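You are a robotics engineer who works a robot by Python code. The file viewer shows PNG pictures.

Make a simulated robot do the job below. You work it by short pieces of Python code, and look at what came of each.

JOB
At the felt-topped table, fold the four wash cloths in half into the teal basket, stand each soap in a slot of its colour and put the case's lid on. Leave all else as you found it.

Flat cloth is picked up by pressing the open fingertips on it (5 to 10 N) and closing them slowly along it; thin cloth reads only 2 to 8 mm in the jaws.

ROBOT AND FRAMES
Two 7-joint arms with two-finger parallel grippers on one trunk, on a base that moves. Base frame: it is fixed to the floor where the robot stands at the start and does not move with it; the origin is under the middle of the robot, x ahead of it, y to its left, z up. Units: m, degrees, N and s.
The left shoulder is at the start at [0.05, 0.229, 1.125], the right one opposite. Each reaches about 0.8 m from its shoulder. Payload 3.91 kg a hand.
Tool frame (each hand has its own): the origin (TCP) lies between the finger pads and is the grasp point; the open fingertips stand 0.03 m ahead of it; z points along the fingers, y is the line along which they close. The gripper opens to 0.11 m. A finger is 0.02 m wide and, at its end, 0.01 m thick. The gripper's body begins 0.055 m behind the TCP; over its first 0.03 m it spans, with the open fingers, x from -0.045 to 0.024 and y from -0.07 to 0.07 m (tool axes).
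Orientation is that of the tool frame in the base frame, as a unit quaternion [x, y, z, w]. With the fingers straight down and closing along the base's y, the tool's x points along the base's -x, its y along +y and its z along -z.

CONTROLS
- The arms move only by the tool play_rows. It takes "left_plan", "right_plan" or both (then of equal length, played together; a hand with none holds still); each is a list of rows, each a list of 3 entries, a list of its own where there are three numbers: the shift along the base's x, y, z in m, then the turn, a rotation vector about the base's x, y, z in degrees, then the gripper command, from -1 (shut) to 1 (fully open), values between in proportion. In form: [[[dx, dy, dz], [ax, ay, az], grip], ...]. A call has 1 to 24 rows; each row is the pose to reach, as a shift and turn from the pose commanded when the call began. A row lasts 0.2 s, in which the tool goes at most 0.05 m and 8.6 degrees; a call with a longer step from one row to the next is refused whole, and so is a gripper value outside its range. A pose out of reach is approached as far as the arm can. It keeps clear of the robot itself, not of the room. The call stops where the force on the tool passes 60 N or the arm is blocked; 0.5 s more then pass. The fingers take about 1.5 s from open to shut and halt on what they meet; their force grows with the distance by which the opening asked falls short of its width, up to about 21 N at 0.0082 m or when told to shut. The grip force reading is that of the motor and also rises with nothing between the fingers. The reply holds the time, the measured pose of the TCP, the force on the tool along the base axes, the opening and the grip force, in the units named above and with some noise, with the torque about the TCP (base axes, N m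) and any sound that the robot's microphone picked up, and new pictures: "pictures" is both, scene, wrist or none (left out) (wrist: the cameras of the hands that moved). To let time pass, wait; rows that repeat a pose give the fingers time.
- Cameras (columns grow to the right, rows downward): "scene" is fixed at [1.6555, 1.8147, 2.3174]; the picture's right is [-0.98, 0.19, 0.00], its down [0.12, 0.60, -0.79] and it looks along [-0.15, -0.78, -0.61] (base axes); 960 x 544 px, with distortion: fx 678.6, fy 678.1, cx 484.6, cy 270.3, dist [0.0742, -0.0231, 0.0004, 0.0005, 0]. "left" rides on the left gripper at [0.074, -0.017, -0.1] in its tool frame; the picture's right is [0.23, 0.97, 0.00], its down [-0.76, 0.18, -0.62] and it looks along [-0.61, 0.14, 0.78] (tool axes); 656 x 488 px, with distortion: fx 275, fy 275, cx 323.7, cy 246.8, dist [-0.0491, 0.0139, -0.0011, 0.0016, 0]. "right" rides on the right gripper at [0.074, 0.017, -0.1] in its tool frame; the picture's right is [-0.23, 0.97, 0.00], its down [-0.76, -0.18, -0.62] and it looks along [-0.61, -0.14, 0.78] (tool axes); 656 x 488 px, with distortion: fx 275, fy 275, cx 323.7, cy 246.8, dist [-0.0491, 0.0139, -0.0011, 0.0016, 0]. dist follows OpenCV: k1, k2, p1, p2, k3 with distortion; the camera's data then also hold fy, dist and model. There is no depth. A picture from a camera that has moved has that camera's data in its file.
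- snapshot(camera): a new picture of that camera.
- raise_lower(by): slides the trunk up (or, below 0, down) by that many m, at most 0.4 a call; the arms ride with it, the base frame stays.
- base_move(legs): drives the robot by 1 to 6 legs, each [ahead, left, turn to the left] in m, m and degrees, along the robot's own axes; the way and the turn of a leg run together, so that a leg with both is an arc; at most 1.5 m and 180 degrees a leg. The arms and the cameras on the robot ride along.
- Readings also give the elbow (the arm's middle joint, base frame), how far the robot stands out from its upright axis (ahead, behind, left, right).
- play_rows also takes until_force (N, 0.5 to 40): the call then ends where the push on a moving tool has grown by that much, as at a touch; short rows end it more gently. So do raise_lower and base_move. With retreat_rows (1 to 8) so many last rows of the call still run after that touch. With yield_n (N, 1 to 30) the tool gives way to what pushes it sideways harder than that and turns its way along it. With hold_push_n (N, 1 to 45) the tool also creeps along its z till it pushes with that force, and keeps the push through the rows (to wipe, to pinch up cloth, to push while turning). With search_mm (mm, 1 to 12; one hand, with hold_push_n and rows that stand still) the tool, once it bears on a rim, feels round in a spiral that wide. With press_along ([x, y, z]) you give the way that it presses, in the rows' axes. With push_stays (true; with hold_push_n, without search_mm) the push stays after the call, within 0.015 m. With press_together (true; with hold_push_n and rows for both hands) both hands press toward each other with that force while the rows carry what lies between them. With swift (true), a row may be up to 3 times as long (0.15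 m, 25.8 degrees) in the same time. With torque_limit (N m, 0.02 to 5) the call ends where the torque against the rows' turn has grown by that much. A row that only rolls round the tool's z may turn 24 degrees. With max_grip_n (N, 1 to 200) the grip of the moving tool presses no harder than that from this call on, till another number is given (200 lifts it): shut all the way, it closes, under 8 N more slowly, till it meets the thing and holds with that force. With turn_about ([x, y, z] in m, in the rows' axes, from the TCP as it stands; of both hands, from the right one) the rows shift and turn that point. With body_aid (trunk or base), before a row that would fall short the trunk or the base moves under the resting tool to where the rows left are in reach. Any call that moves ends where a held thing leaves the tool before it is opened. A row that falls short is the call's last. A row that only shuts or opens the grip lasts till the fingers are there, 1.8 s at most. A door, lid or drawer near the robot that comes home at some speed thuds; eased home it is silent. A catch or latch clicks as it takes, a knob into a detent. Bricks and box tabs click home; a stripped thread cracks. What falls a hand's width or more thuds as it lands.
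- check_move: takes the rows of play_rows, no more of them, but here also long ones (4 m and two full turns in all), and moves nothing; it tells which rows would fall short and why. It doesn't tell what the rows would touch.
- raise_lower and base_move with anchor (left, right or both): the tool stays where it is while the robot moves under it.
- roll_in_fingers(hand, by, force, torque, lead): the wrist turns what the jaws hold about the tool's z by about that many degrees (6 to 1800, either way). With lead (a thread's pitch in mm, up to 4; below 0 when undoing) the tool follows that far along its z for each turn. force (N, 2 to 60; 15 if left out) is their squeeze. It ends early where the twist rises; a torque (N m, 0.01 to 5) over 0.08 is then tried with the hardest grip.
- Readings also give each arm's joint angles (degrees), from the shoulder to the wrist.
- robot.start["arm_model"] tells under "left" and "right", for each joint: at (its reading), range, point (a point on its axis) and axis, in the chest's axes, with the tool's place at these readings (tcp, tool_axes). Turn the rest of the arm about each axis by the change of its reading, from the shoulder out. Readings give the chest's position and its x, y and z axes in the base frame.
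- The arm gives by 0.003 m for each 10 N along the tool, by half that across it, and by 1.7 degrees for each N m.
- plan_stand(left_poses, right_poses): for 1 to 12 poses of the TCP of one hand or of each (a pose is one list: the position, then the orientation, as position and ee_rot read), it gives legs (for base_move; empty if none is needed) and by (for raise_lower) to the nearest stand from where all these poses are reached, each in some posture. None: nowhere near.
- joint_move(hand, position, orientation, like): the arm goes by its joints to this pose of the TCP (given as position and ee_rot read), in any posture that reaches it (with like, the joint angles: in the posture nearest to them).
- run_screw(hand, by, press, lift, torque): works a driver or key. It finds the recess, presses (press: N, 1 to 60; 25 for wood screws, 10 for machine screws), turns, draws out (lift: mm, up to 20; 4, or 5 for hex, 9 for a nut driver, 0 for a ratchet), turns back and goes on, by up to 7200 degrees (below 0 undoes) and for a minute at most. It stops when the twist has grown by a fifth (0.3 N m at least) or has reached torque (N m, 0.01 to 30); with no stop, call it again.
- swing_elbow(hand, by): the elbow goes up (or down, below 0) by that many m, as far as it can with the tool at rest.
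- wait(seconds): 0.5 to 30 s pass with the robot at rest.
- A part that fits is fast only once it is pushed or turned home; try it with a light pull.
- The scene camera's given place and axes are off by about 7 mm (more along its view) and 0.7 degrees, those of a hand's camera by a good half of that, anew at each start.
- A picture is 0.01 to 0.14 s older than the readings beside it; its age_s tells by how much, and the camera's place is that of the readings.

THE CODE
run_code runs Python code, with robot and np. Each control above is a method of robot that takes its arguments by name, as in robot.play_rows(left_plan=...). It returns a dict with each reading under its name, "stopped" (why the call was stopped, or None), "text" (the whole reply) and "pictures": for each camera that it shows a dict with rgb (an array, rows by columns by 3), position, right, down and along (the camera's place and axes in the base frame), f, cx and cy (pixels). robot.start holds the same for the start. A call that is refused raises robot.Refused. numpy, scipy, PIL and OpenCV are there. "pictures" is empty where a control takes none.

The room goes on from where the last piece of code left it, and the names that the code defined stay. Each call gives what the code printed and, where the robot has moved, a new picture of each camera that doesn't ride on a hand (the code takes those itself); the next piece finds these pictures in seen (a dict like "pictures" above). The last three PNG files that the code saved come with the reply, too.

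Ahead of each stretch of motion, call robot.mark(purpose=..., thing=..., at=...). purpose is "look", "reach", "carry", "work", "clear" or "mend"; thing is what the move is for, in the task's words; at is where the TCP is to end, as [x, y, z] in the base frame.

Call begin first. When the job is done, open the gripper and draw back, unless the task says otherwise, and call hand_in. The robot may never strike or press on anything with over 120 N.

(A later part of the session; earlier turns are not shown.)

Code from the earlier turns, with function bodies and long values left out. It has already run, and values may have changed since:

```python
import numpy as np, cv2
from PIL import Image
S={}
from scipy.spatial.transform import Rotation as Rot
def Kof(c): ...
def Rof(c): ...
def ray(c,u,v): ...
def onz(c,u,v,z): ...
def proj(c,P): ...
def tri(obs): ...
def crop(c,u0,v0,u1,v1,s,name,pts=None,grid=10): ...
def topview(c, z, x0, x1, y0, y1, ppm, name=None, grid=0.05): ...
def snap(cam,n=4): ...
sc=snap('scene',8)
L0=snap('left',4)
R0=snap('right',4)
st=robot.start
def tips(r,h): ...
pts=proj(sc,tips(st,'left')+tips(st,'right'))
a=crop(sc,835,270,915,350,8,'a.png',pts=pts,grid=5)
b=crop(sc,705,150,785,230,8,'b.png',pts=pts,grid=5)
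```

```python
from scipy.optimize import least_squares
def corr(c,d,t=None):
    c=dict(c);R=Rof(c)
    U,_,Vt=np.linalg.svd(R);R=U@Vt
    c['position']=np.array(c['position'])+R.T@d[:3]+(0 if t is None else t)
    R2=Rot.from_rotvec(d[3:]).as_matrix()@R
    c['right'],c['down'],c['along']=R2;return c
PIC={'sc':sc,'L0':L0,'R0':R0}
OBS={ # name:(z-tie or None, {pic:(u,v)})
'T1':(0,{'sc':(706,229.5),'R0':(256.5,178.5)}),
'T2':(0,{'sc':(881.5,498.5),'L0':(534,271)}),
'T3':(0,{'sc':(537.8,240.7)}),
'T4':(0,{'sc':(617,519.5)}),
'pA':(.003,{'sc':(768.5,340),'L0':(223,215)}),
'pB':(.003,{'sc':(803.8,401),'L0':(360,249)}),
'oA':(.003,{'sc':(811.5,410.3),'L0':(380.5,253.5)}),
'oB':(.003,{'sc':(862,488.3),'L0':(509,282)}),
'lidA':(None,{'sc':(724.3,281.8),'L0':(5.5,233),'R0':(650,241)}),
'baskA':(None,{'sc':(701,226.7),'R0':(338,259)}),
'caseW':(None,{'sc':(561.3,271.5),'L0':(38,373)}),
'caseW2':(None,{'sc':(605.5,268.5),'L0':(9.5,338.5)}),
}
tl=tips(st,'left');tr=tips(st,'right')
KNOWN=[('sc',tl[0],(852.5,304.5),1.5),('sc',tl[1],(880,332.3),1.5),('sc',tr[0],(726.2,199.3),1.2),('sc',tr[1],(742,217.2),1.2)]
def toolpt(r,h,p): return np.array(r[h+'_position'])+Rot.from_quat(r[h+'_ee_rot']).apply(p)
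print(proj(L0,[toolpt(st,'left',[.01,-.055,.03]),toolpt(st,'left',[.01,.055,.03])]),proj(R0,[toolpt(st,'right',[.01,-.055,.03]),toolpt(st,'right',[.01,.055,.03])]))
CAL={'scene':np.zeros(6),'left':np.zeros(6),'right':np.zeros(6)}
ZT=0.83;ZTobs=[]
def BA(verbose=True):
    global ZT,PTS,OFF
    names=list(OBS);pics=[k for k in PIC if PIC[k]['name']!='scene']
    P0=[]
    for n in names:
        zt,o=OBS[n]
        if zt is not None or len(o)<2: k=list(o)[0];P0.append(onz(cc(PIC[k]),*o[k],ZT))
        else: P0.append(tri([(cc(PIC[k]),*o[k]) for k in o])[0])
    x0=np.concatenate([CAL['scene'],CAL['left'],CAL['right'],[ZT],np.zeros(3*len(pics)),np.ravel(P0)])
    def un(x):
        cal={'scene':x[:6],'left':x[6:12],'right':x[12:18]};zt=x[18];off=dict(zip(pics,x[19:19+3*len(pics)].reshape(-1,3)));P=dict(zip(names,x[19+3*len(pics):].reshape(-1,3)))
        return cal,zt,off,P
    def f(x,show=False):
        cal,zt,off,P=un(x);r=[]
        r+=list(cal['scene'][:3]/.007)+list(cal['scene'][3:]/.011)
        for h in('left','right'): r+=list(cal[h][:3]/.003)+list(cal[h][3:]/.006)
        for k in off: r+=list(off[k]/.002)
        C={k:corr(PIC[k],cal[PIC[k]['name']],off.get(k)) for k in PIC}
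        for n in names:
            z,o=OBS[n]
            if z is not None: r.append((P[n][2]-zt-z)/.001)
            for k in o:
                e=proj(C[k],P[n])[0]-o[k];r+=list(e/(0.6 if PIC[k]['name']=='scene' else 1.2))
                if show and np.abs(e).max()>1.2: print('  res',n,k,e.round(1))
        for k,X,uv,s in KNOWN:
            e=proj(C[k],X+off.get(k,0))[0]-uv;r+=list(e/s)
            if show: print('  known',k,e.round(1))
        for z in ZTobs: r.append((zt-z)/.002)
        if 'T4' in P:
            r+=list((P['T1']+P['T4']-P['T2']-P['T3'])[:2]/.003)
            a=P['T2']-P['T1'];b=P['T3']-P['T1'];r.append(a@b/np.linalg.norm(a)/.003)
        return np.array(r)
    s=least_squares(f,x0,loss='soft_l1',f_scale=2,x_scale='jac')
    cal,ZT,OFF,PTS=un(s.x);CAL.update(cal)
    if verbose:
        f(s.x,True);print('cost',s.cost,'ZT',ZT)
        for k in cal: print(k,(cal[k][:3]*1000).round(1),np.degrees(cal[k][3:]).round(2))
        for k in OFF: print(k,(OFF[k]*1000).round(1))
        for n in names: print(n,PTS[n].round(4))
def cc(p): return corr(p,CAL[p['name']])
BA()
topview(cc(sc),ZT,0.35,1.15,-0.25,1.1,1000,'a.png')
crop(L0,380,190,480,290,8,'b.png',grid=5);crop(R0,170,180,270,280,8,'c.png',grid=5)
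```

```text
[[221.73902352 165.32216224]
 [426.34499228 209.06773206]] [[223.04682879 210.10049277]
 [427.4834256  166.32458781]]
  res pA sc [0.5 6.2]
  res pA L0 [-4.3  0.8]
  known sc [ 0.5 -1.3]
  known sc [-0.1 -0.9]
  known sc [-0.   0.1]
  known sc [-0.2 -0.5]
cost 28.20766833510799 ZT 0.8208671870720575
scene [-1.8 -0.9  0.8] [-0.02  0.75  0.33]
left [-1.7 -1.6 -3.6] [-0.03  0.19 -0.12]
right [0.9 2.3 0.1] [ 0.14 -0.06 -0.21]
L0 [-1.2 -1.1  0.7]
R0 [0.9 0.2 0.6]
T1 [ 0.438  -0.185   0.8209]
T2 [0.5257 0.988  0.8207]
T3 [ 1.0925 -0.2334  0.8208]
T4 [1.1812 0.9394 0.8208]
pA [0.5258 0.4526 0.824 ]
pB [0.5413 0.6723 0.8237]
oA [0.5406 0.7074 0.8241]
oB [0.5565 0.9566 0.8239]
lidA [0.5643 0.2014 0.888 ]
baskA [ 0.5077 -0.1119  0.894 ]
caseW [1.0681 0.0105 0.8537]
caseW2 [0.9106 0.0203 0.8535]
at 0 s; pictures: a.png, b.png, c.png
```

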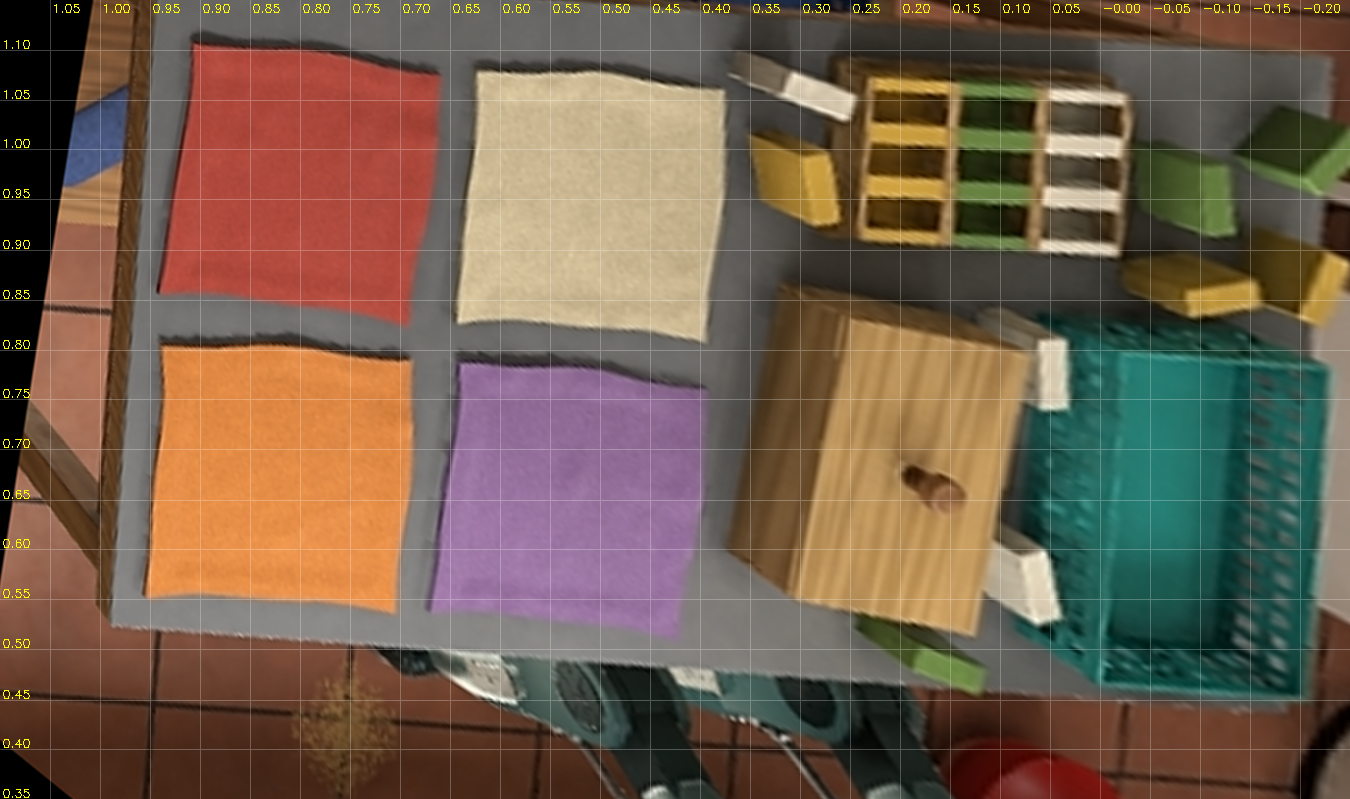

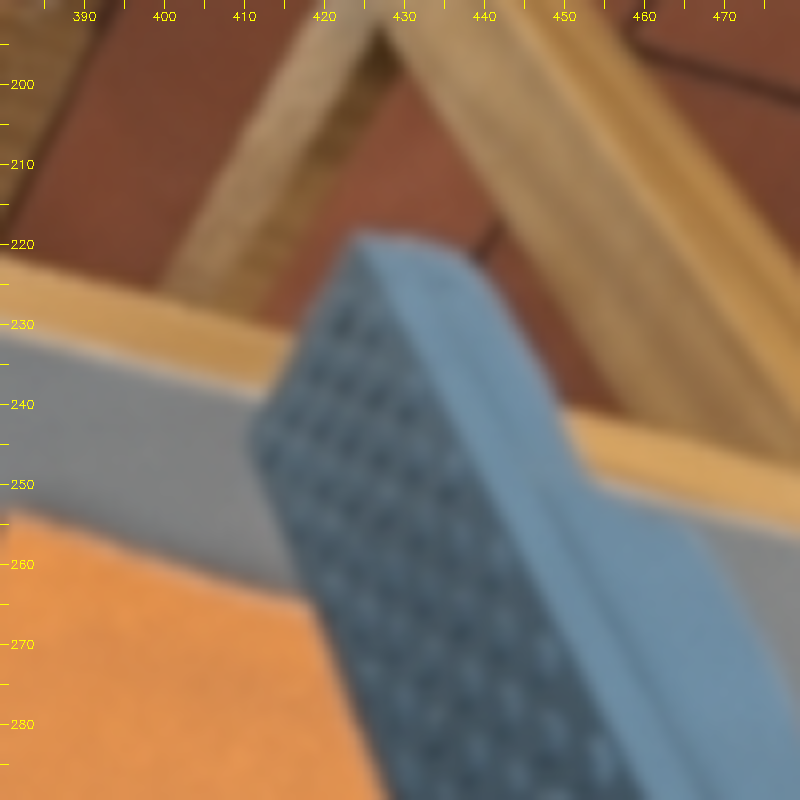

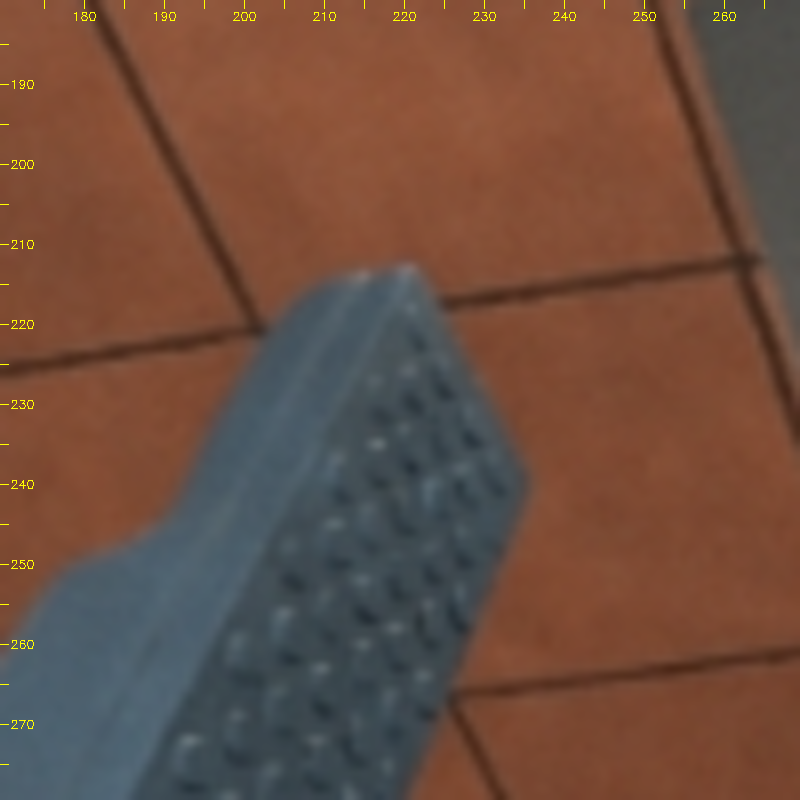

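```python
OBS['pA']=(.003,{'sc':(768.5,340)})
KNOWN+=[('L0',toolpt(st,'left',[.01,-.055,.03]),(224.5,177.5),2.5),('L0',toolpt(st,'left',[.01,.055,.03]),(423.5,219),2.5),('L0',toolpt(st,'left',[-.01,.055,.03]),(410.5,244),2.5),
('R0',toolpt(st,'right',[.01,-.055,.03]),(220.8,212.5),2.5),('R0',toolpt(st,'right',[-.01,-.055,.03]),(235.5,239.5),2.5),('R0',toolpt(st,'right',[.01,.055,.03]),(431.5,166.5),2.5)]
BA()
topview(cc(sc),0,-1.2,2.6,-1.8,1.3,300,'a.png',grid=.2)
D=[0,1,0,0]
def Q(yaw=0,tilt=None):
    R=Rot.from_euler('z',yaw,degrees=True)*Rot.from_quat(D)
    if tilt is not None: R=Rot.from_rotvec(tilt,degrees=True)*R
    return R
def pose(p,R): return [float(x) for x in list(p)+list(R.as_quat())]
for nm,l,r in [('purple x',[pose([.75,.55,.85],Q())],[pose([.56,.55,.85],Q())]),
 ('cream y',[pose([.95,.61,.85],Q(90))],[pose([.95,.42,.85],Q(-90))]),
 ('cream x',[pose([1.05,.51,.85],Q())],[pose([.86,.51,.85],Q())]),
 ('slot',None,[pose([1.04,.13,.88],Q(90))])]:
    k={}
    if l:k['left_poses']=l
    if r:k['right_poses']=r
    print(nm,robot.plan_stand(**k))
```

```text
known sc [ 0.3 -1.1]
  known sc [-0.4 -0.6]
  known sc [-0.  0.]
  known sc [-0.2 -0.5]
  known L0 [ 0.  -0.4]
  known L0 [ 1.1 -1.1]
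  known L0 [-0.5  1.2]
  known R0 [ 0.6 -1.5]
  known R0 [1.2 0.1]
  known R0 [-1.8 -0.4]
cost 7.288069328616496 ZT 0.8190943668003641
scene [-1.7 -1.2  1.6] [0.04 0.73 0.45]
left [ 0.7 -4.4 -3.5] [-0.12  0.34 -0.21]
right [-0.3 -1.   2.6] [ 0.1  -0.06 -0.12]
L0 [-1.2 -0.7  0. ]
R0 [ 1.2 -0.2  1.1]
T1 [ 0.4364 -0.1858  0.8191]
T2 [0.5223 0.9867 0.819 ]
T3 [ 1.0921 -0.233   0.819 ]
T4 [1.1791 0.9393 0.8191]
pA [0.511  0.4249 0.8221]
pB [0.5383 0.6718 0.8219]
oA [0.5376 0.7067 0.8224]
oB [0.5532 0.9554 0.8222]
lidA [0.5624 0.1998 0.8843]
baskA [ 0.5059 -0.1131  0.8914]
caseW [1.0665 0.0081 0.8498]
caseW2 [0.9088 0.0179 0.8497]
purple x {'stopped': None, 'text': 'legs: [[0.3, 0.375, 0.0]]\nby: 0.0', 'legs': [[0.3, 0.375, 0.0]], 'by': 0.0, 'pictures': {}}
cream y {'stopped': None, 'text': 'legs: None\nby: None', 'legs': None, 'by': None, 'pictures': {}}
cream x {'stopped': None, 'text': 'legs: None\nby: None', 'legs': None, 'by': None, 'pictures': {}}
slot {'stopped': None, 'text': 'legs: [[0.3, 0.15, 0.0], [0.0, 0.0, 90.0]]\nby: -0.2', 'legs': [[0.3, 0.15, 0.0], [0.0, 0.0, 90.0]], 'by': -0.2, 'pictures': {}}
at 0 s; pictures: scene, a.png
```

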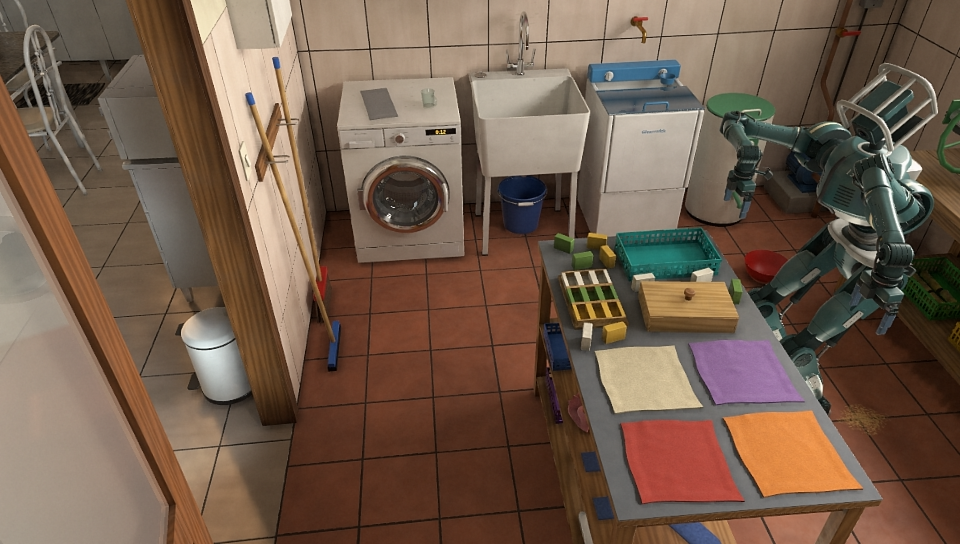

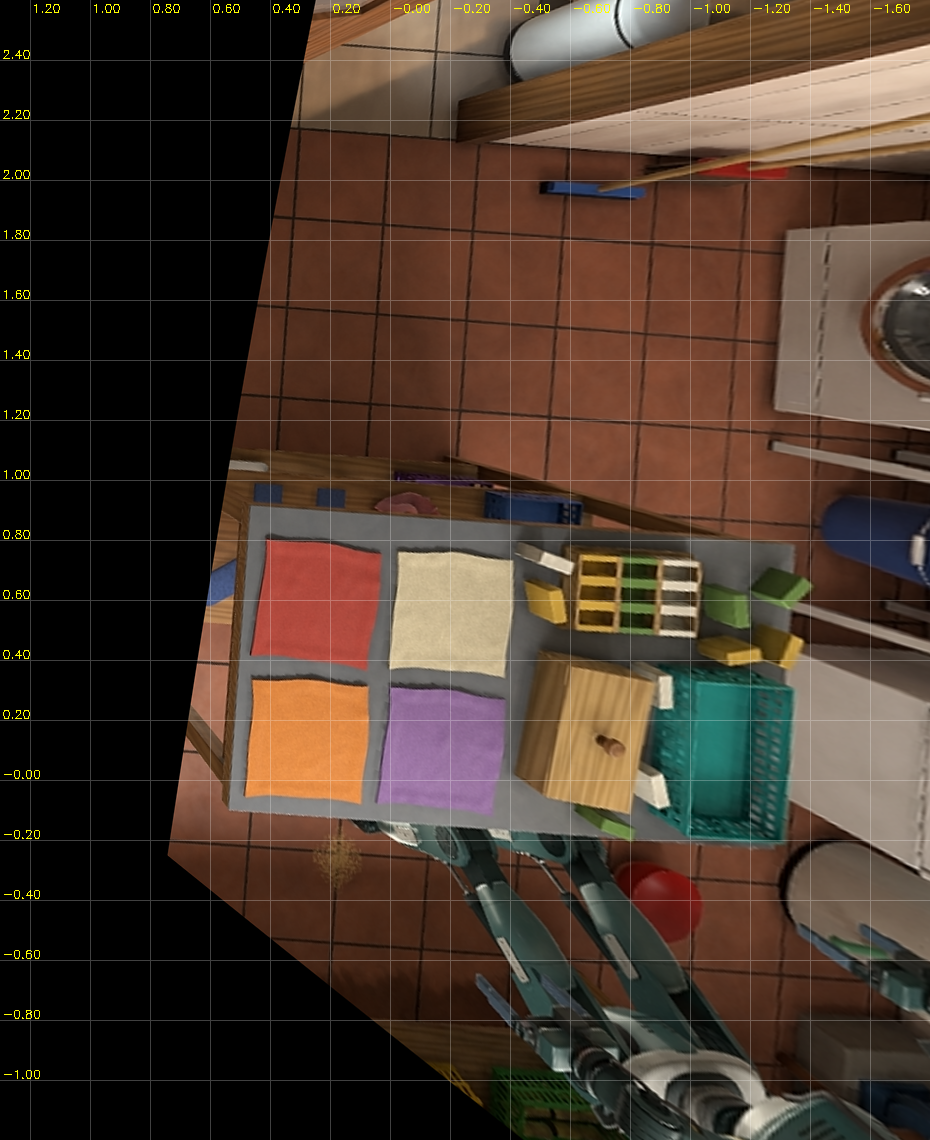

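```python
for p,R in [([.9,.13,.88],Q(0)),([1.0,.13,.88],Q(0)),([1.04,.13,.88],Q(0)),([1.1,.13,.88],Q(0)),([1.2,.13,.88],Q(0)),([1.4,.13,.88],Q(0)),([1.7,.13,.88],Q(180)),([0.2,1.3,.88],Q(0)),([0.2,1.6,.88],Q(0)),([0.2,2.0,.88],Q(0)),([0.9,-.7,.88],Q(0)),([1.2,-.7,.88],Q(0))]:
    print(p,robot.plan_stand(right_poses=[pose(p,R)])['text'].replace('\n',' '),'|',robot.plan_stand(left_poses=[pose(p,R)])['text'].replace('\n',' '))
r=robot.check_move(right_plan=[[[.3,0,-.1],[0,0,0],1]]);print(r)
```

```text
[0.9, 0.13, 0.88] legs: [[0.3, 0.3, 0.0], [0.0, 0.0, 15.0]] by: 0.0 | legs: [[0.225, 0.075, 0.0], [0.0, 0.0, -60.0]] by: 0.0
[1.0, 0.13, 0.88] legs: [[0.3, 0.15, 0.0], [0.0, 0.0, 90.0]] by: -0.2 | legs: [[0.75, -0.525, 0.0]] by: 0.0
[1.04, 0.13, 0.88] legs: [[0.3, 0.15, 0.0], [0.0, 0.0, 90.0]] by: -0.2 | legs: [[0.75, -0.525, 0.0]] by: 0.0
[1.1, 0.13, 0.88] legs: None by: None | legs: [[0.825, -0.525, 0.0]] by: 0.0
[1.2, 0.13, 0.88] legs: None by: None | legs: [[0.9, -0.525, 0.0]] by: 0.0
[1.4, 0.13, 0.88] legs: None by: None | legs: [[1.2, -0.525, 0.0]] by: 0.0
[1.7, 0.13, 0.88] legs: None by: None | legs: None by: None
[0.2, 1.3, 0.88] legs: [[0.0, 1.125, 0.0]] by: 0.0 | legs: [[0.075, 0.6, 0.0]] by: 0.0
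[0.2, 1.6, 0.88] legs: [[0.0, 1.2, 0.0], [0.0, 0.0, 60.0]] by: 0.0 | legs: [[0.075, 0.9, 0.0]] by: 0.0
[0.2, 2.0, 0.88] legs: None by: None | legs: [[0.15, 1.2, 0.0]] by: 0.0
[0.9, -0.7, 0.88] legs: [[0.375, -0.525, 0.0]] by: 0.0 | legs: [[0.6, -0.525, 0.0]] by: 0.0
[1.2, -0.7, 0.88] legs: [[0.675, -0.525, 0.0]] by: 0.0 | legs: [[0.9, -0.525, 0.0]] by: 0.0
{'stopped': None, 'text': 'right hand would fall short: row 1 (row 1: joint 4 at its end (1 is at the shoulder); short by 0.055 m and 0.0 degrees; no clear posture reaches the last pose from here; it does with the base 0.1 m ahead and 0.0 to the left; with body_aid the robot looks for a place from which the rows are in reach)', 'right hand would fall short': 'row 1 (row 1: joint 4 at its end (1 is at the shoulder); short by 0.055 m and 0.0 degrees; no clear posture reaches the last pose from here; it does with the base 0.1 m ahead and 0.0 to the left; with body_aid the robot looks for a place from which the rows are in reach)', 'pictures': {}}
at 0 s; pictures: scene
```

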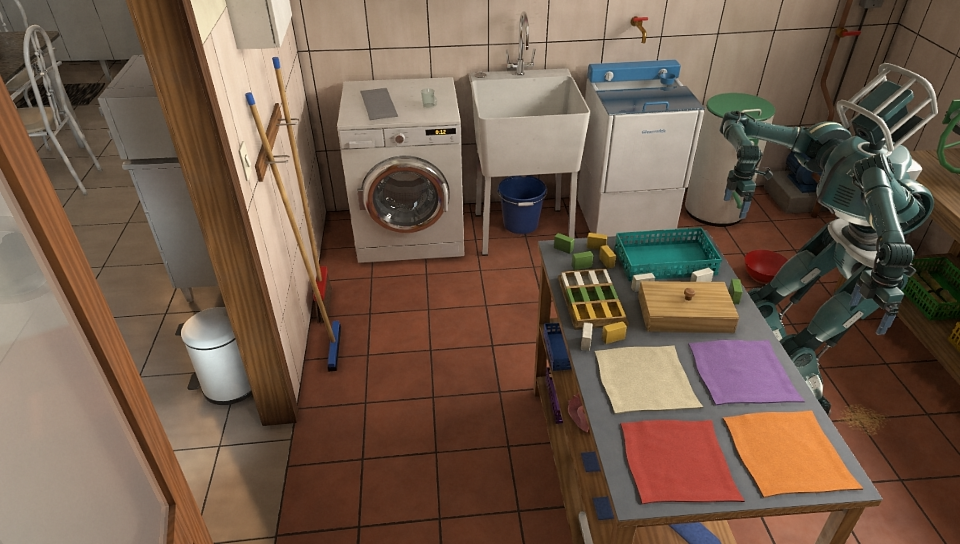

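```python
def edge(y): 
    a,b=PTS['T1'],PTS['T2'];return a[0]+(y-a[1])*(b[0]-a[0])/(b[1]-a[1])
for y in [-.3,-.15,0,.15,.3,.525,.75,.9,1.05]:
    for x in [.85,.9,.93,.97,1.0]:
        r=robot.plan_stand(left_poses=[pose([x,y+.229,.86],Q())],right_poses=[pose([x,y-.229,.86],Q())])
        print(y,round(edge(y),3),x,r['legs'],r['by'])
        if r['legs'] is None: break
```

```text
-0.3 0.428 0.85 [[0.375, -0.525, 0.0]] 0.0
-0.3 0.428 0.9 [[0.45, -0.525, 0.0]] 0.0
-0.3 0.428 0.93 [[0.45, -0.525, 0.0]] 0.0
-0.3 0.428 0.97 [[0.525, -0.525, 0.0]] 0.0
-0.3 0.428 1.0 [[0.525, -0.525, 0.0]] 0.0
-0.15 0.439 0.85 [[0.525, -0.525, 0.0]] 0.0
-0.15 0.439 0.9 [[0.6, -0.525, 0.0]] 0.0
-0.15 0.439 0.93 [[0.6, -0.525, 0.0]] 0.0
-0.15 0.439 0.97 [[0.675, -0.525, 0.0]] 0.0
-0.15 0.439 1.0 [[0.675, -0.525, 0.0]] 0.0
0 0.45 0.85 [[0.3, 0.15, 0.0]] -0.1
0 0.45 0.9 [[0.3, 0.15, 0.0]] -0.1
0 0.45 0.93 [[0.825, -0.525, 0.0], [0.0, 0.0, 30.0]] 0.0
0 0.45 0.97 [[0.825, -0.525, 0.0], [0.0, 0.0, 30.0]] 0.0
0 0.45 1.0 None None
0.15 0.461 0.85 [[0.3, 0.15, 0.0]] -0.1
0.15 0.461 0.9 [[0.3, 0.15, 0.0]] -0.1
0.15 0.461 0.93 [[0.3, 0.15, 0.0]] -0.1
0.15 0.461 0.97 None None
0.3 0.472 0.85 [[0.3, 0.3, 0.0]] -0.1
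0.3 0.472 0.9 [[0.3, 0.3, 0.0]] -0.1
0.3 0.472 0.93 [[0.3, 0.3, 0.0]] -0.1
0.3 0.472 0.97 None None
0.525 0.488 0.85 [[0.3, 0.525, 0.0]] -0.1
0.525 0.488 0.9 [[0.3, 0.525, 0.0]] -0.1
0.525 0.488 0.93 [[0.3, 0.525, 0.0]] -0.1
0.525 0.488 0.97 None None
0.75 0.505 0.85 [[0.3, 0.675, 0.0]] -0.1
0.75 0.505 0.9 [[0.3, 0.675, 0.0]] -0.1
0.75 0.505 0.93 None None
0.9 0.516 0.85 [[0.3, 0.675, 0.0]] -0.1
0.9 0.516 0.9 None None
1.05 0.527 0.85 [[0.3, 1.2, 0.0]] -0.1
1.05 0.527 0.9 [[0.3, 1.2, 0.0]] -0.1
1.05 0.527 0.93 None None
at 0 s; pictures: scene
```

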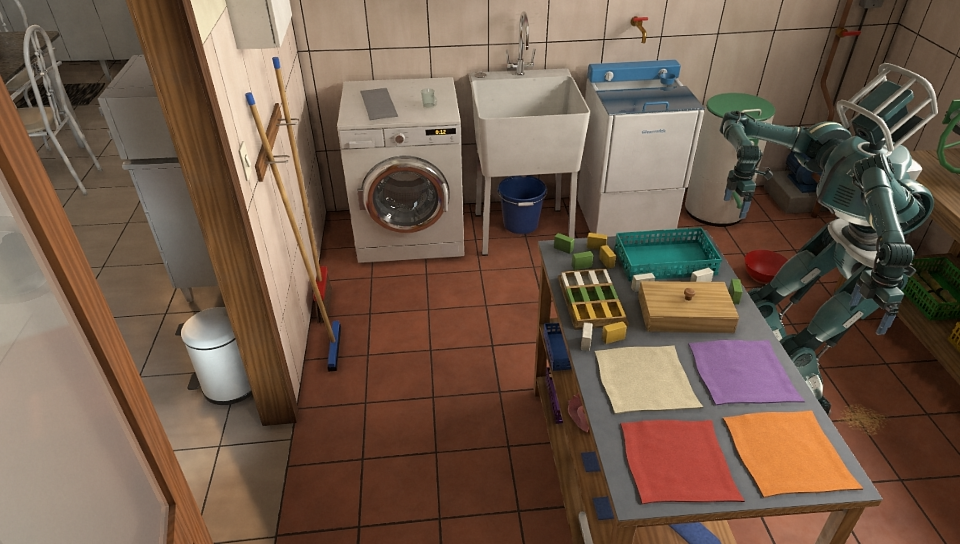

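```python
from scipy.interpolate import PchipInterpolator
from scipy.spatial.transform import Slerp
STATE=dict(robot.start)
def upd(r):
    for k,v in r.items():
        if k!='pictures': STATE[k]=v
    return r
def cur(h): return np.array(STATE[h+'_position'],float),Rot.from_quat(STATE[h+'_ee_rot'])
def G(w): return float(np.clip(w/0.055-1,-1,1))
GRIP={'left':1.,'right':1.}
def show(r=None):
    r=r or STATE
    print('t',r['t'],'stopped',r['stopped'],'base',r['robot x, y, heading'],'chest z',r['chest position'][2])
    for h in('left','right'):
        R=Rot.from_quat(r[h+'_ee_rot']).as_matrix()
        print(' ',h,np.round(r[h+'_position'],4),'yaw %.1f'%np.degrees(np.arctan2(-R[0,1],R[1,1])),'z',R[:,2].round(3),'F',r[h+'_wrist_force'],'w',r[h+'_width'],'gf',r[h+'_gripper_force'],'j',np.round(r[h+'_joint angles']).astype(int).tolist())
    for k in r:
        if k not in robot.start and k!='pictures' and r is not STATE: print('  ',k,r[k])
def mkrows(W,v=.04,w=7.5,n=None,ease=True,smooth=True):
    # W: {hand:[(pos,Rot or None,grip or None),...]} equal length
    K={}
    for h,l in W.items():
        p,R=cur(h);ks=[(p,R,GRIP[h])]
        for a in l:
            a=list(a)+[None]*(3-len(a))
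            ks.append((ks[-1][0] if a[0] is None else np.array(a[0],float),ks[-1][1] if a[1] is None else a[1],ks[-1][2] if a[2] is None else a[2]))
        K[h]=ks
    m=len(next(iter(K.values())))
    d=[max(max(np.linalg.norm(K[h][i+1][0]-K[h][i][0])/v,np.degrees((K[h][i+1][1]*K[h][i][1].inv()).magnitude())/w,.05) for h in K) for i in range(m-1)]
    s=np.concatenate([[0],np.cumsum(d)])
    N=n or max(2,int(np.ceil(s[-1]+(1.5 if ease else 0))))
    while True:
        k=np.arange(1,N+1)
        sp=np.minimum(1,np.minimum(k,N+1-k)/2.5) if ease else np.ones(N)
        u=np.minimum(np.cumsum(sp)/sp.sum()*s[-1],s[-1])
        out={};ok=True
        for h,ks in K.items():
            Pk=np.array([a[0] for a in ks])
            P=PchipInterpolator(s,Pk)(u) if smooth else np.stack([np.interp(u,s,Pk[:,i]) for i in range(3)],1)
            Rs=Slerp(s,Rot.concatenate([a[1] for a in ks]))(u);g=np.interp(u,s,[a[2] for a in ks])
            PP=np.vstack([Pk[:1],P]);RR=Rot.concatenate([ks[0][1],Rs])
            if np.linalg.norm(np.diff(PP,axis=0),axis=1).max()>.048 or np.degrees((RR[1:]*RR[:-1].inv()).magnitude()).max()>8.3: ok=False
            out[h]=(PP,RR,np.concatenate([[GRIP[h]],g]))
        if ok: return out
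        N+=1
def rel(T,i0,i1):
    return {h+'_plan':[[(P[i]-P[i0]).tolist(),(R[i]*R[i0].inv()).as_rotvec(degrees=True).tolist(),float(g[i])] for i in range(i0+1,i1+1)] for h,(P,R,g) in T.items()}
def go(W,v=.04,w=7.5,n=None,ease=True,smooth=True,check=True,dry=False,**kw):
    T=mkrows(W,v,w,n,ease,smooth);N=len(next(iter(T.values()))[0])-1
    if check or dry:
        idx=np.unique(np.linspace(1,N,min(N,24)).round().astype(int))
        c=robot.check_move(**{k:[x[i-1] for i in idx] for k,x in rel(T,0,N).items()})
        if dry: print(N,'rows:',c['text']);return c
        if 'short' in c['text'] and 'no row' not in c['text']: raise RuntimeError(c['text'])
    nc=int(np.ceil(N/24));b=np.linspace(0,N,nc+1).round().astype(int)
    for i0,i1 in zip(b[:-1],b[1:]):
        r=upd(robot.play_rows(**rel(T,i0,i1),**kw))
        for h in T: GRIP[h]=float(T[h][2][i1])
        if r['stopped']: print('STOPPED',r['stopped']);break
    return r
def drive(*targets,**kw):
    # targets: world (x,y,heading); straight translation legs with turn
    x,y,hd=STATE['robot x, y, heading'];legs=[]
    for X,Y,H in targets:
        d=np.array([X-x,Y-y]);a=np.radians(hd);dth=np.radians(H-hd)
        loc=np.array([[np.cos(a),np.sin(a)],[-np.sin(a),np.cos(a)]])@d
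        if abs(dth)>1e-3:
            V=np.array([[np.sin(dth),-(1-np.cos(dth))],[1-np.cos(dth),np.sin(dth)]])/dth
            loc=np.linalg.solve(V,loc)
        legs.append([float(loc[0]),float(loc[1]),float(H-hd)]);x,y,hd=X,Y,H
    print('legs',np.round(legs,3).tolist())
    return upd(robot.base_move(legs=legs,**kw))
AM=robot.start['arm_model']
def fk(h,q):
    m=AM[h];R=np.eye(3);t=np.zeros(3);pts=[]
    for i in range(7):
        p=np.array(m['point'][i]);a=np.array(m['axis'][i]);a=a/np.linalg.norm(a)
        pts.append(R@p+t)
        Ri=Rot.from_rotvec(a*np.radians(q[i]-m['at'][i])).as_matrix()
        t=t+R@(p-Ri@p);R=R@Ri
    return R@np.array(m['tcp'])+t,R@np.array(m['tool_axes']).T,np.array(pts)
def ik(h,p,R,base,cz=1.1255,q0=None):
    B=Rot.from_euler('z',base[2],degrees=True);pl=B.inv().apply(np.array(p)-[base[0],base[1],cz]);Rl=(B.inv()*R)
    rg=np.array(AM[h]['range']);q0=np.array(AM[h]['at'] if q0 is None else q0,float)
    def f(q):
        a,b,_=fk(h,q);return np.concatenate([(a-pl)*1000,(Rot.from_matrix(b)*Rl.inv()).as_rotvec(degrees=True)*2,(q-q0)*.005])
    s=least_squares(f,np.clip(q0,rg[:,0]+3.1,rg[:,1]-3.1),bounds=(rg[:,0]+3,rg[:,1]-3))
    return s.x.round(0),round(float(np.linalg.norm(s.fun[:6])),1)
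def seg_cloth(c,ctr,z,ppm=1000,half=.19,thr=None):
    im=topview(c,z,ctr[0]-half,ctr[0]+half,ctr[1]-half,ctr[1]+half,ppm,grid=0)
    lab=cv2.cvtColor(im,cv2.COLOR_RGB2LAB).astype(float);n=im.shape[0]
    ref=np.median(lab[n//2-40:n//2+40,n//2-40:n//2+40].reshape(-1,3),0)[1:]-128
    t=(lab[...,1:]-128)@ref/(ref@ref)
    m=(t>.55).astype(np.uint8);nl,lb=cv2.connectedComponents(m);m=(lb==lb[n//2,n//2]).astype(np.uint8)
    cs=max(cv2.findContours(m,cv2.RETR_EXTERNAL,cv2.CHAIN_APPROX_NONE)[0],key=len)[:,0]
    P=np.stack([ctr[0]+half-(cs[:,1]+.5)/ppm,ctr[1]+half-(cs[:,0]+.5)/ppm],1)
    C=np.array([P[np.argmax(P@d)] for d in[(-1,-1),(-1,1),(1,1),(1,-1)]])
    return P,C,m.sum()/ppm**2
CL={}
for nm,ctr in dict(purple=(.65,.545),orange=(.675,.825),cream=(.945,.52),red=(.97,.81)).items():
    P,C,A=seg_cloth(cc(sc),ctr,ZT+.003);CL[nm]=(P,C)
    print(nm,C.round(3).tolist(),'sides',np.linalg.norm(C-np.roll(C,1,0),axis=1).round(3),'area',round(A,4))
c=cc(sc)
zb=PTS['baskA'][2]
BK=np.array([onz(c,*uv,zb) for uv in[(701,226.7),(721.3,259),(631.5,265.3),(616,232.7)]]);print('basket',BK.round(3),np.linalg.norm(BK-np.roll(BK,1,0),axis=1).round(3))
print('basket foot',onz(c,717.3,274.5,ZT),onz(c,628.8,280,ZT))
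print(robot.check_move(right_plan=[[[.1,0,0],[0,0,0],1]]))
```

```text
purple [[0.513, 0.425], [0.541, 0.671], [0.787, 0.641], [0.758, 0.399]] sides [0.246 0.248 0.248 0.244] area 0.0624
orange [[0.54, 0.706], [0.556, 0.954], [0.802, 0.937], [0.786, 0.691]] sides [0.246 0.249 0.248 0.247] area 0.0626
cream [[0.812, 0.396], [0.83, 0.644], [1.076, 0.626], [1.058, 0.38]] sides [0.246 0.249 0.248 0.246] area 0.0632
red [[0.825, 0.694], [0.859, 0.942], [1.104, 0.908], [1.072, 0.664]] sides [0.249 0.249 0.246 0.246] area 0.0625
basket [[ 0.506 -0.112  0.891]
 [ 0.521  0.087  0.891]
 [ 0.837  0.067  0.891]
 [ 0.825 -0.131  0.891]] [0.32  0.2   0.316 0.199]
basket foot [0.51769338 0.08281041 0.81909437] [0.83359046 0.05821666 0.81909437]
{'stopped': None, 'text': 'every row is in reach', 'every row is in reach': '', 'pictures': {}}
at 0 s; pictures: scene
```

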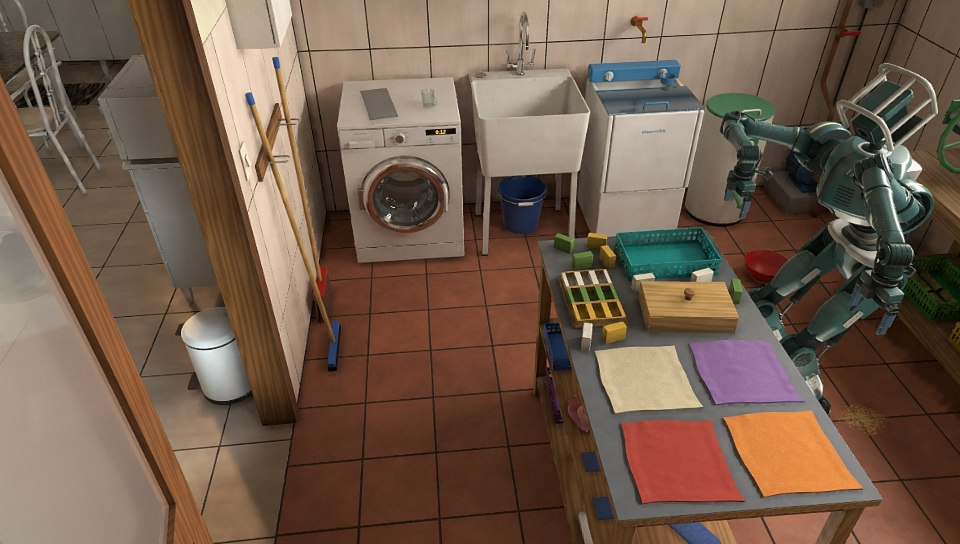

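```python
def midline(C):
    a=(C[0]+C[1])/2;b=(C[2]+C[3])/2;u=(b-a)/np.linalg.norm(b-a);return (a+b)/2,u,np.degrees(np.arctan2(u[1],u[0]))
def tob(p,base):
    return Rot.from_euler('z',-base[2],degrees=True).apply(np.array(p)-[base[0],base[1],0])
def frb(p,base):
    return Rot.from_euler('z',base[2],degrees=True).apply(p)+[base[0],base[1],0]
m,u,yaw=midline(CL['purple'][1]);B1=(.22,.42,20);HS=.09
pl=np.r_[m-HS*u,1.0];pr=np.r_[m+HS*u,1.0]
for z in(1.0,.85,1.08):
    print(ik('left',np.r_[pl[:2],z],Q(yaw),B1),ik('right',np.r_[pr[:2],z],Q(yaw+180),B1,q0=[80,35,-85,80,-82,90,80]))
b0=STATE['robot x, y, heading']
tl_=frb(tob(pl,B1),b0);tr_=frb(tob(pr,B1),b0);print(tl_,tr_)
l0=cur('left')[0];r0=cur('right')[0];yr=yaw-20
W={'left':[((l0+tl_)/2+[.02,0,0],Q(yr/2),.45),(tl_,Q(yr),G(.05))],'right':[((r0+tr_)/2,Q((yr-180)/2),.45),(tr_,Q(yr-180),G(.05))]}
go(W,w=8.2,dry=True)
```

```text
(array([ 90., -20., 144.,   5.,  65., 112., 169.]), 188.5) (array([ 95.,  21., -85.,  78., -87.,  97.,  84.]), 0.0)
(array([ 72., -20., 144.,   5.,  56., 112., 169.]), 142.9) (array([ 81.,  21., -92.,  77., -97.,  83.,  83.]), 0.0)
(array([136., -20., 144.,  98.,  71., 112., 107.]), 201.2) (array([102.,  18., -82.,  72., -82., 105.,  82.]), 0.0)
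[ 3.64742904e-01 -3.89900961e-04  1.00000000e+00] [ 0.52582178 -0.08072417  1.        ]
27 rows: left hand would fall short: row 12, 13, 14, 15, 16, 17, 18, 19, 20, 21, 22, 23, 24 (row 12: the arm would meet the robot's body; short by 0.009 m and 0.0 degrees; another posture of the arm reaches the last pose; with body_aid the robot looks for a place from which the rows are in reach)
right hand would fall short: row 21, 22, 23, 24 (row 21: joint 7 at its end (1 is at the shoulder); short by 0.004 m and 120.0 degrees; another posture of the arm reaches the last pose; with body_aid the robot looks for a place from which the rows are in reach)
at 0 s; pictures: scene
```

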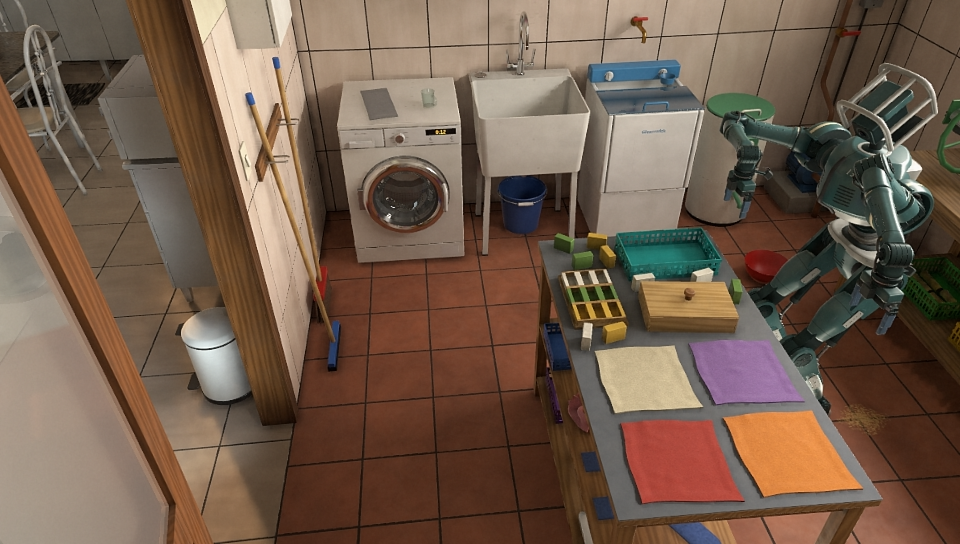

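```python
QL=[95,35,85,110,82,95,120];QR=[80,35,-85,80,-82,90,80]
for z in(1.0,.85,1.08):
    q,e=ik('left',np.r_[pl[:2],z],Q(yaw),B1,q0=QL);print(q,e,fk('left',q)[2][3].round(3))
mb=np.array([.672,-.022]);yb=-3.8;ub=np.array([np.cos(np.radians(yb)),np.sin(np.radians(yb))])
for B2 in[(.19,.04,20),(.2,.06,20),(.2,.06,10),(.17,0,20)]:
  for dy,z in[(-.06,.86),(.06,.86),(0,1.08)]:
    print(B2,dy,z,ik('left',np.r_[mb-HS*ub+[0,dy],z],Q(yb),B2,q0=QL),ik('right',np.r_[mb+HS*ub+[0,dy],z],Q(yb+180),B2,q0=QR))
def rel(T,i0,i1):
    out={}
    for h,(P,R,g) in T.items():
        rows=[];prev=np.zeros(3)
        for i in range(i0+1,i1+1):
            rv=(R[i]*R[i0].inv()).as_rotvec(degrees=True);a=np.linalg.norm(rv)
            if a>1e-6:
                alt=rv/a*(a-360)
                if np.linalg.norm(alt-prev)<np.linalg.norm(rv-prev): rv=alt
            prev=rv;rows.append([(P[i]-P[i0]).tolist(),rv.tolist(),float(g[i])])
        out[h+'_plan']=rows
    return out
go({'right':W['right']},w=8.2,dry=True)
```

```text
[ 90. -20. 144.   5.  65. 112. 169.] 188.5 [ 0.345  0.134 -0.016]
[ 72. -20. 144.   5.  56. 112. 169.] 142.9 [ 0.326  0.134 -0.107]
[136. -20. 144.  98.  71. 112. 107.] 201.2 [0.267 0.134 0.201]
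(0.19, 0.04, 20) -0.06 0.86 (array([ 62., -20., 144.,   5.,  97., 100., 161.]), 239.6) (array([ 79.,  55., -89.,  90., -96.,  83.,  59.]), 0.0)
(0.19, 0.04, 20) 0.06 0.86 (array([ 70., -20., 144.,   5.,  81., 107., 169.]), 167.5) (array([ 81.,  37., -90.,  81., -96.,  84.,  68.]), 0.0)
(0.19, 0.04, 20) 0 1.08 (array([146., -20., 144., 141.,  81., 111.,  68.]), 363.7) (array([101.,  43., -80.,  82., -84., 108.,  64.]), 0.0)
(0.2, 0.06, 20) -0.06 0.86 (array([ 60., -20., 144.,   5.,  99., 100., 159.]), 255.5) (array([ 79.,  59., -88.,  94., -96.,  82.,  59.]), 0.0)
(0.2, 0.06, 20) 0.06 0.86 (array([ 69., -20., 144.,   5.,  84., 107., 169.]), 181.5) (array([ 81.,  41., -90.,  86., -97.,  84.,  69.]), 0.0)
(0.2, 0.06, 20) 0 1.08 (array([145., -20., 144., 141.,  80., 112.,  69.]), 375.7) (array([101.,  47., -79.,  86., -84., 109.,  64.]), 0.0)
(0.2, 0.06, 10) -0.06 0.86 (array([ 66., -20., 144.,   5.,  92., 101., 169.]), 206.6) (array([ 81.,  42., -90.,  83., -96.,  83.,  55.]), 0.0)
(0.2, 0.06, 10) 0.06 0.86 (array([ 72., -20., 144.,   5.,  72., 110., 169.]), 152.6) (array([ 82.,  24., -91.,  73., -96.,  84.,  63.]), 0.0)
(0.2, 0.06, 10) 0 1.08 (array([ 98., -20., 144.,   5.,  92., 112., 169.]), 209.7) (array([101.,  31., -82.,  74., -84., 106.,  58.]), 0.0)
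(0.17, 0, 20) -0.06 0.86 (array([ 66., -20., 144.,   5.,  93., 100., 164.]), 208.5) (array([ 80.,  47., -89.,  82., -96.,  83.,  59.]), 0.0)
(0.17, 0, 20) 0.06 0.86 (array([ 74., -20., 144.,   5.,  74., 106., 169.]), 140.6) (array([ 82.,  28., -91.,  69., -95.,  83.,  65.]), 0.0)
(0.17, 0, 20) 0 1.08 (array([ 98., -20., 144.,   5.,  93., 112., 169.]), 196.6) (array([102.,  35., -82.,  72., -85., 107.,  62.]), 0.0)
27 rows: every row is in reach
at 0 s; pictures: scene
```

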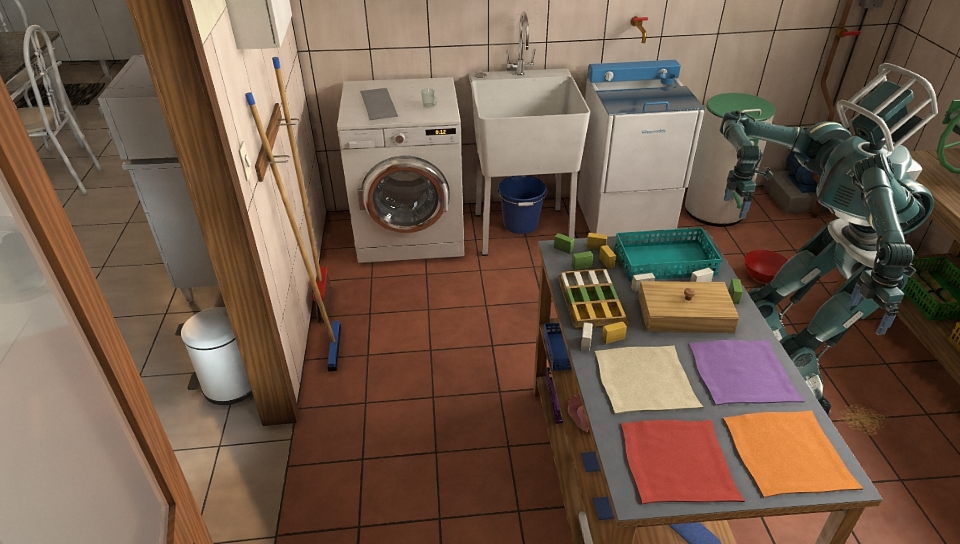

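```python
QL=[95,35,-85,110,-82,95,-120]
for z in(1.0,.85,1.08):
    q,e=ik('left',np.r_[pl[:2],z],Q(yaw),B1,q0=QL);print(q,e,fk('left',q)[2][3].round(3))
for B2 in[(.19,.04,20),(.2,.06,10)]:
  for dy,z in[(-.06,.86),(.06,.86),(0,1.08)]:
    print(B2,dy,z,ik('left',np.r_[mb-HS*ub+[0,dy],z],Q(yb),B2,q0=QL))
robot.mark(purpose='reach',thing='purple wash cloth',at=[float(x) for x in pr[:2]]+[.85])
r=go({'right':W['right']},w=8.2);show(r)
R1=snap('right');Image.fromarray(R1['rgb']).save('a.png')
```

```text
[  97.   17.  -85.  108.  -82.   95. -115.] 0.0 [0.35  0.301 0.038]
[  81.   16.  -97.  107. -101.   84. -115.] 0.0 [ 0.349  0.295 -0.05 ]
[ 105.   16.  -79.  103.  -72.  101. -116.] 0.0 [0.342 0.296 0.082]
(0.19, 0.04, 20) -0.06 0.86 (array([  74.,  -20.,  -90.,   73., -106.,   80., -111.]), 24.3)
(0.19, 0.04, 20) 0.06 0.86 (array([  83.,   -8.,  -96.,   82.,  -96.,   84., -113.]), 0.0)
(0.19, 0.04, 20) 0 1.08 (array([ 107.,  -19.,  -80.,   66.,  -76.,  100., -115.]), 0.0)
(0.2, 0.06, 10) -0.06 0.86 (array([  76.,  -20.,  -90.,   69., -104.,   89., -105.]), 2.7)
(0.2, 0.06, 10) 0.06 0.86 (array([  82.,    1.,  -96.,   91.,  -98.,   84., -103.]), 0.0)
(0.2, 0.06, 10) 0 1.08 (array([ 107.,  -10.,  -81.,   76.,  -75.,  100., -105.]), 0.0)
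t 6.3 stopped None base [0.0031, -0.0004, -0.0] chest z 1.1259
  left [0.3617 0.5751 1.0581] yaw -0.3 z [ 0.006  0.006 -1.   ] F [0.2, 0.0, -0.2] w 0.1099 gf 0.1 j [135, 10, 114, 84, 40, 70, 105]
  right [ 0.5257 -0.081   0.9998] yaw 153.4 z [-0.    -0.002 -1.   ] F [-0.1, -1.4, 0.2] w 0.0508 gf 0.1 j [101, 20, -95, 77, -80, 92, 83]
   right joints allow a turn about the tool's z of [90.0, -250.0]
at 6 s; pictures: scene, a.png
```

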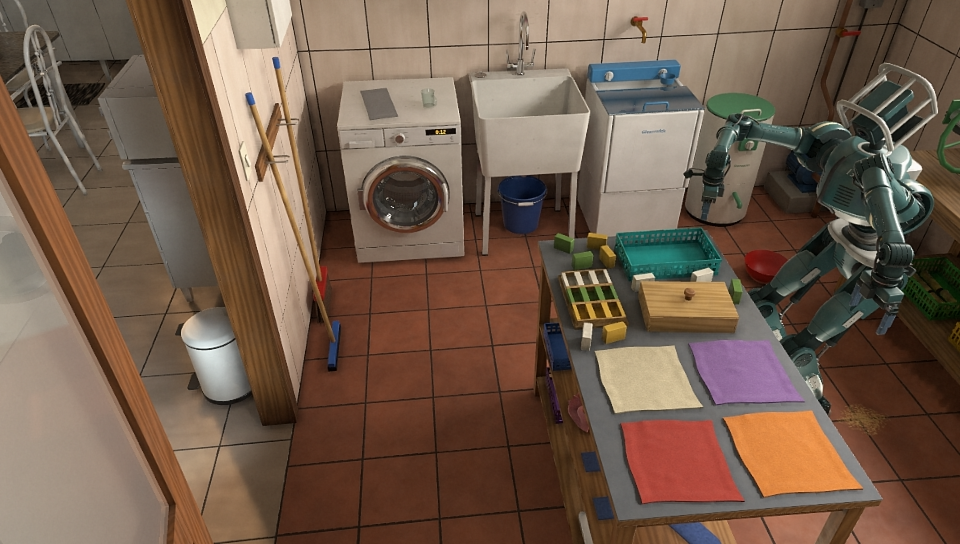

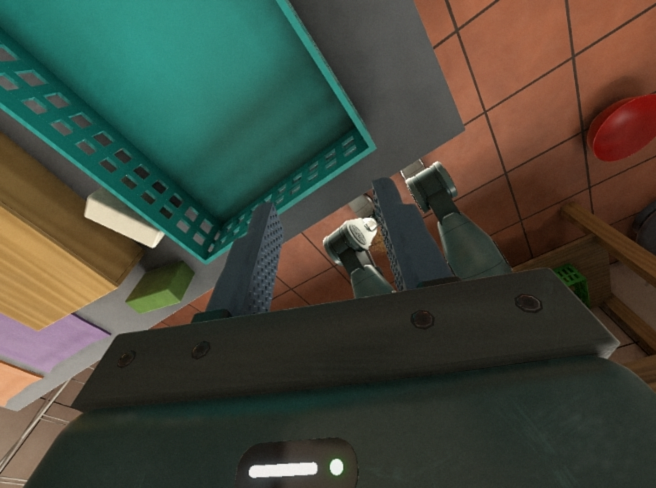

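```python
PIC['R1']=R1
crop(R1,300,90,520,300,5,'a.png',grid=10)
crop(R1,0,170,260,420,5,'b.png',grid=10)
sc1=snap('scene',6)
c=cc(sc1)
o=crop(sc1,730,110,960,430,4,'c.png',grid=10,pts=proj(c,[[x,y,z] for x in(0,.1,.2) for y in(0,) for z in(.8,1.0)]))
```

```text
at 6 s; pictures: a.png, b.png, c.png
```

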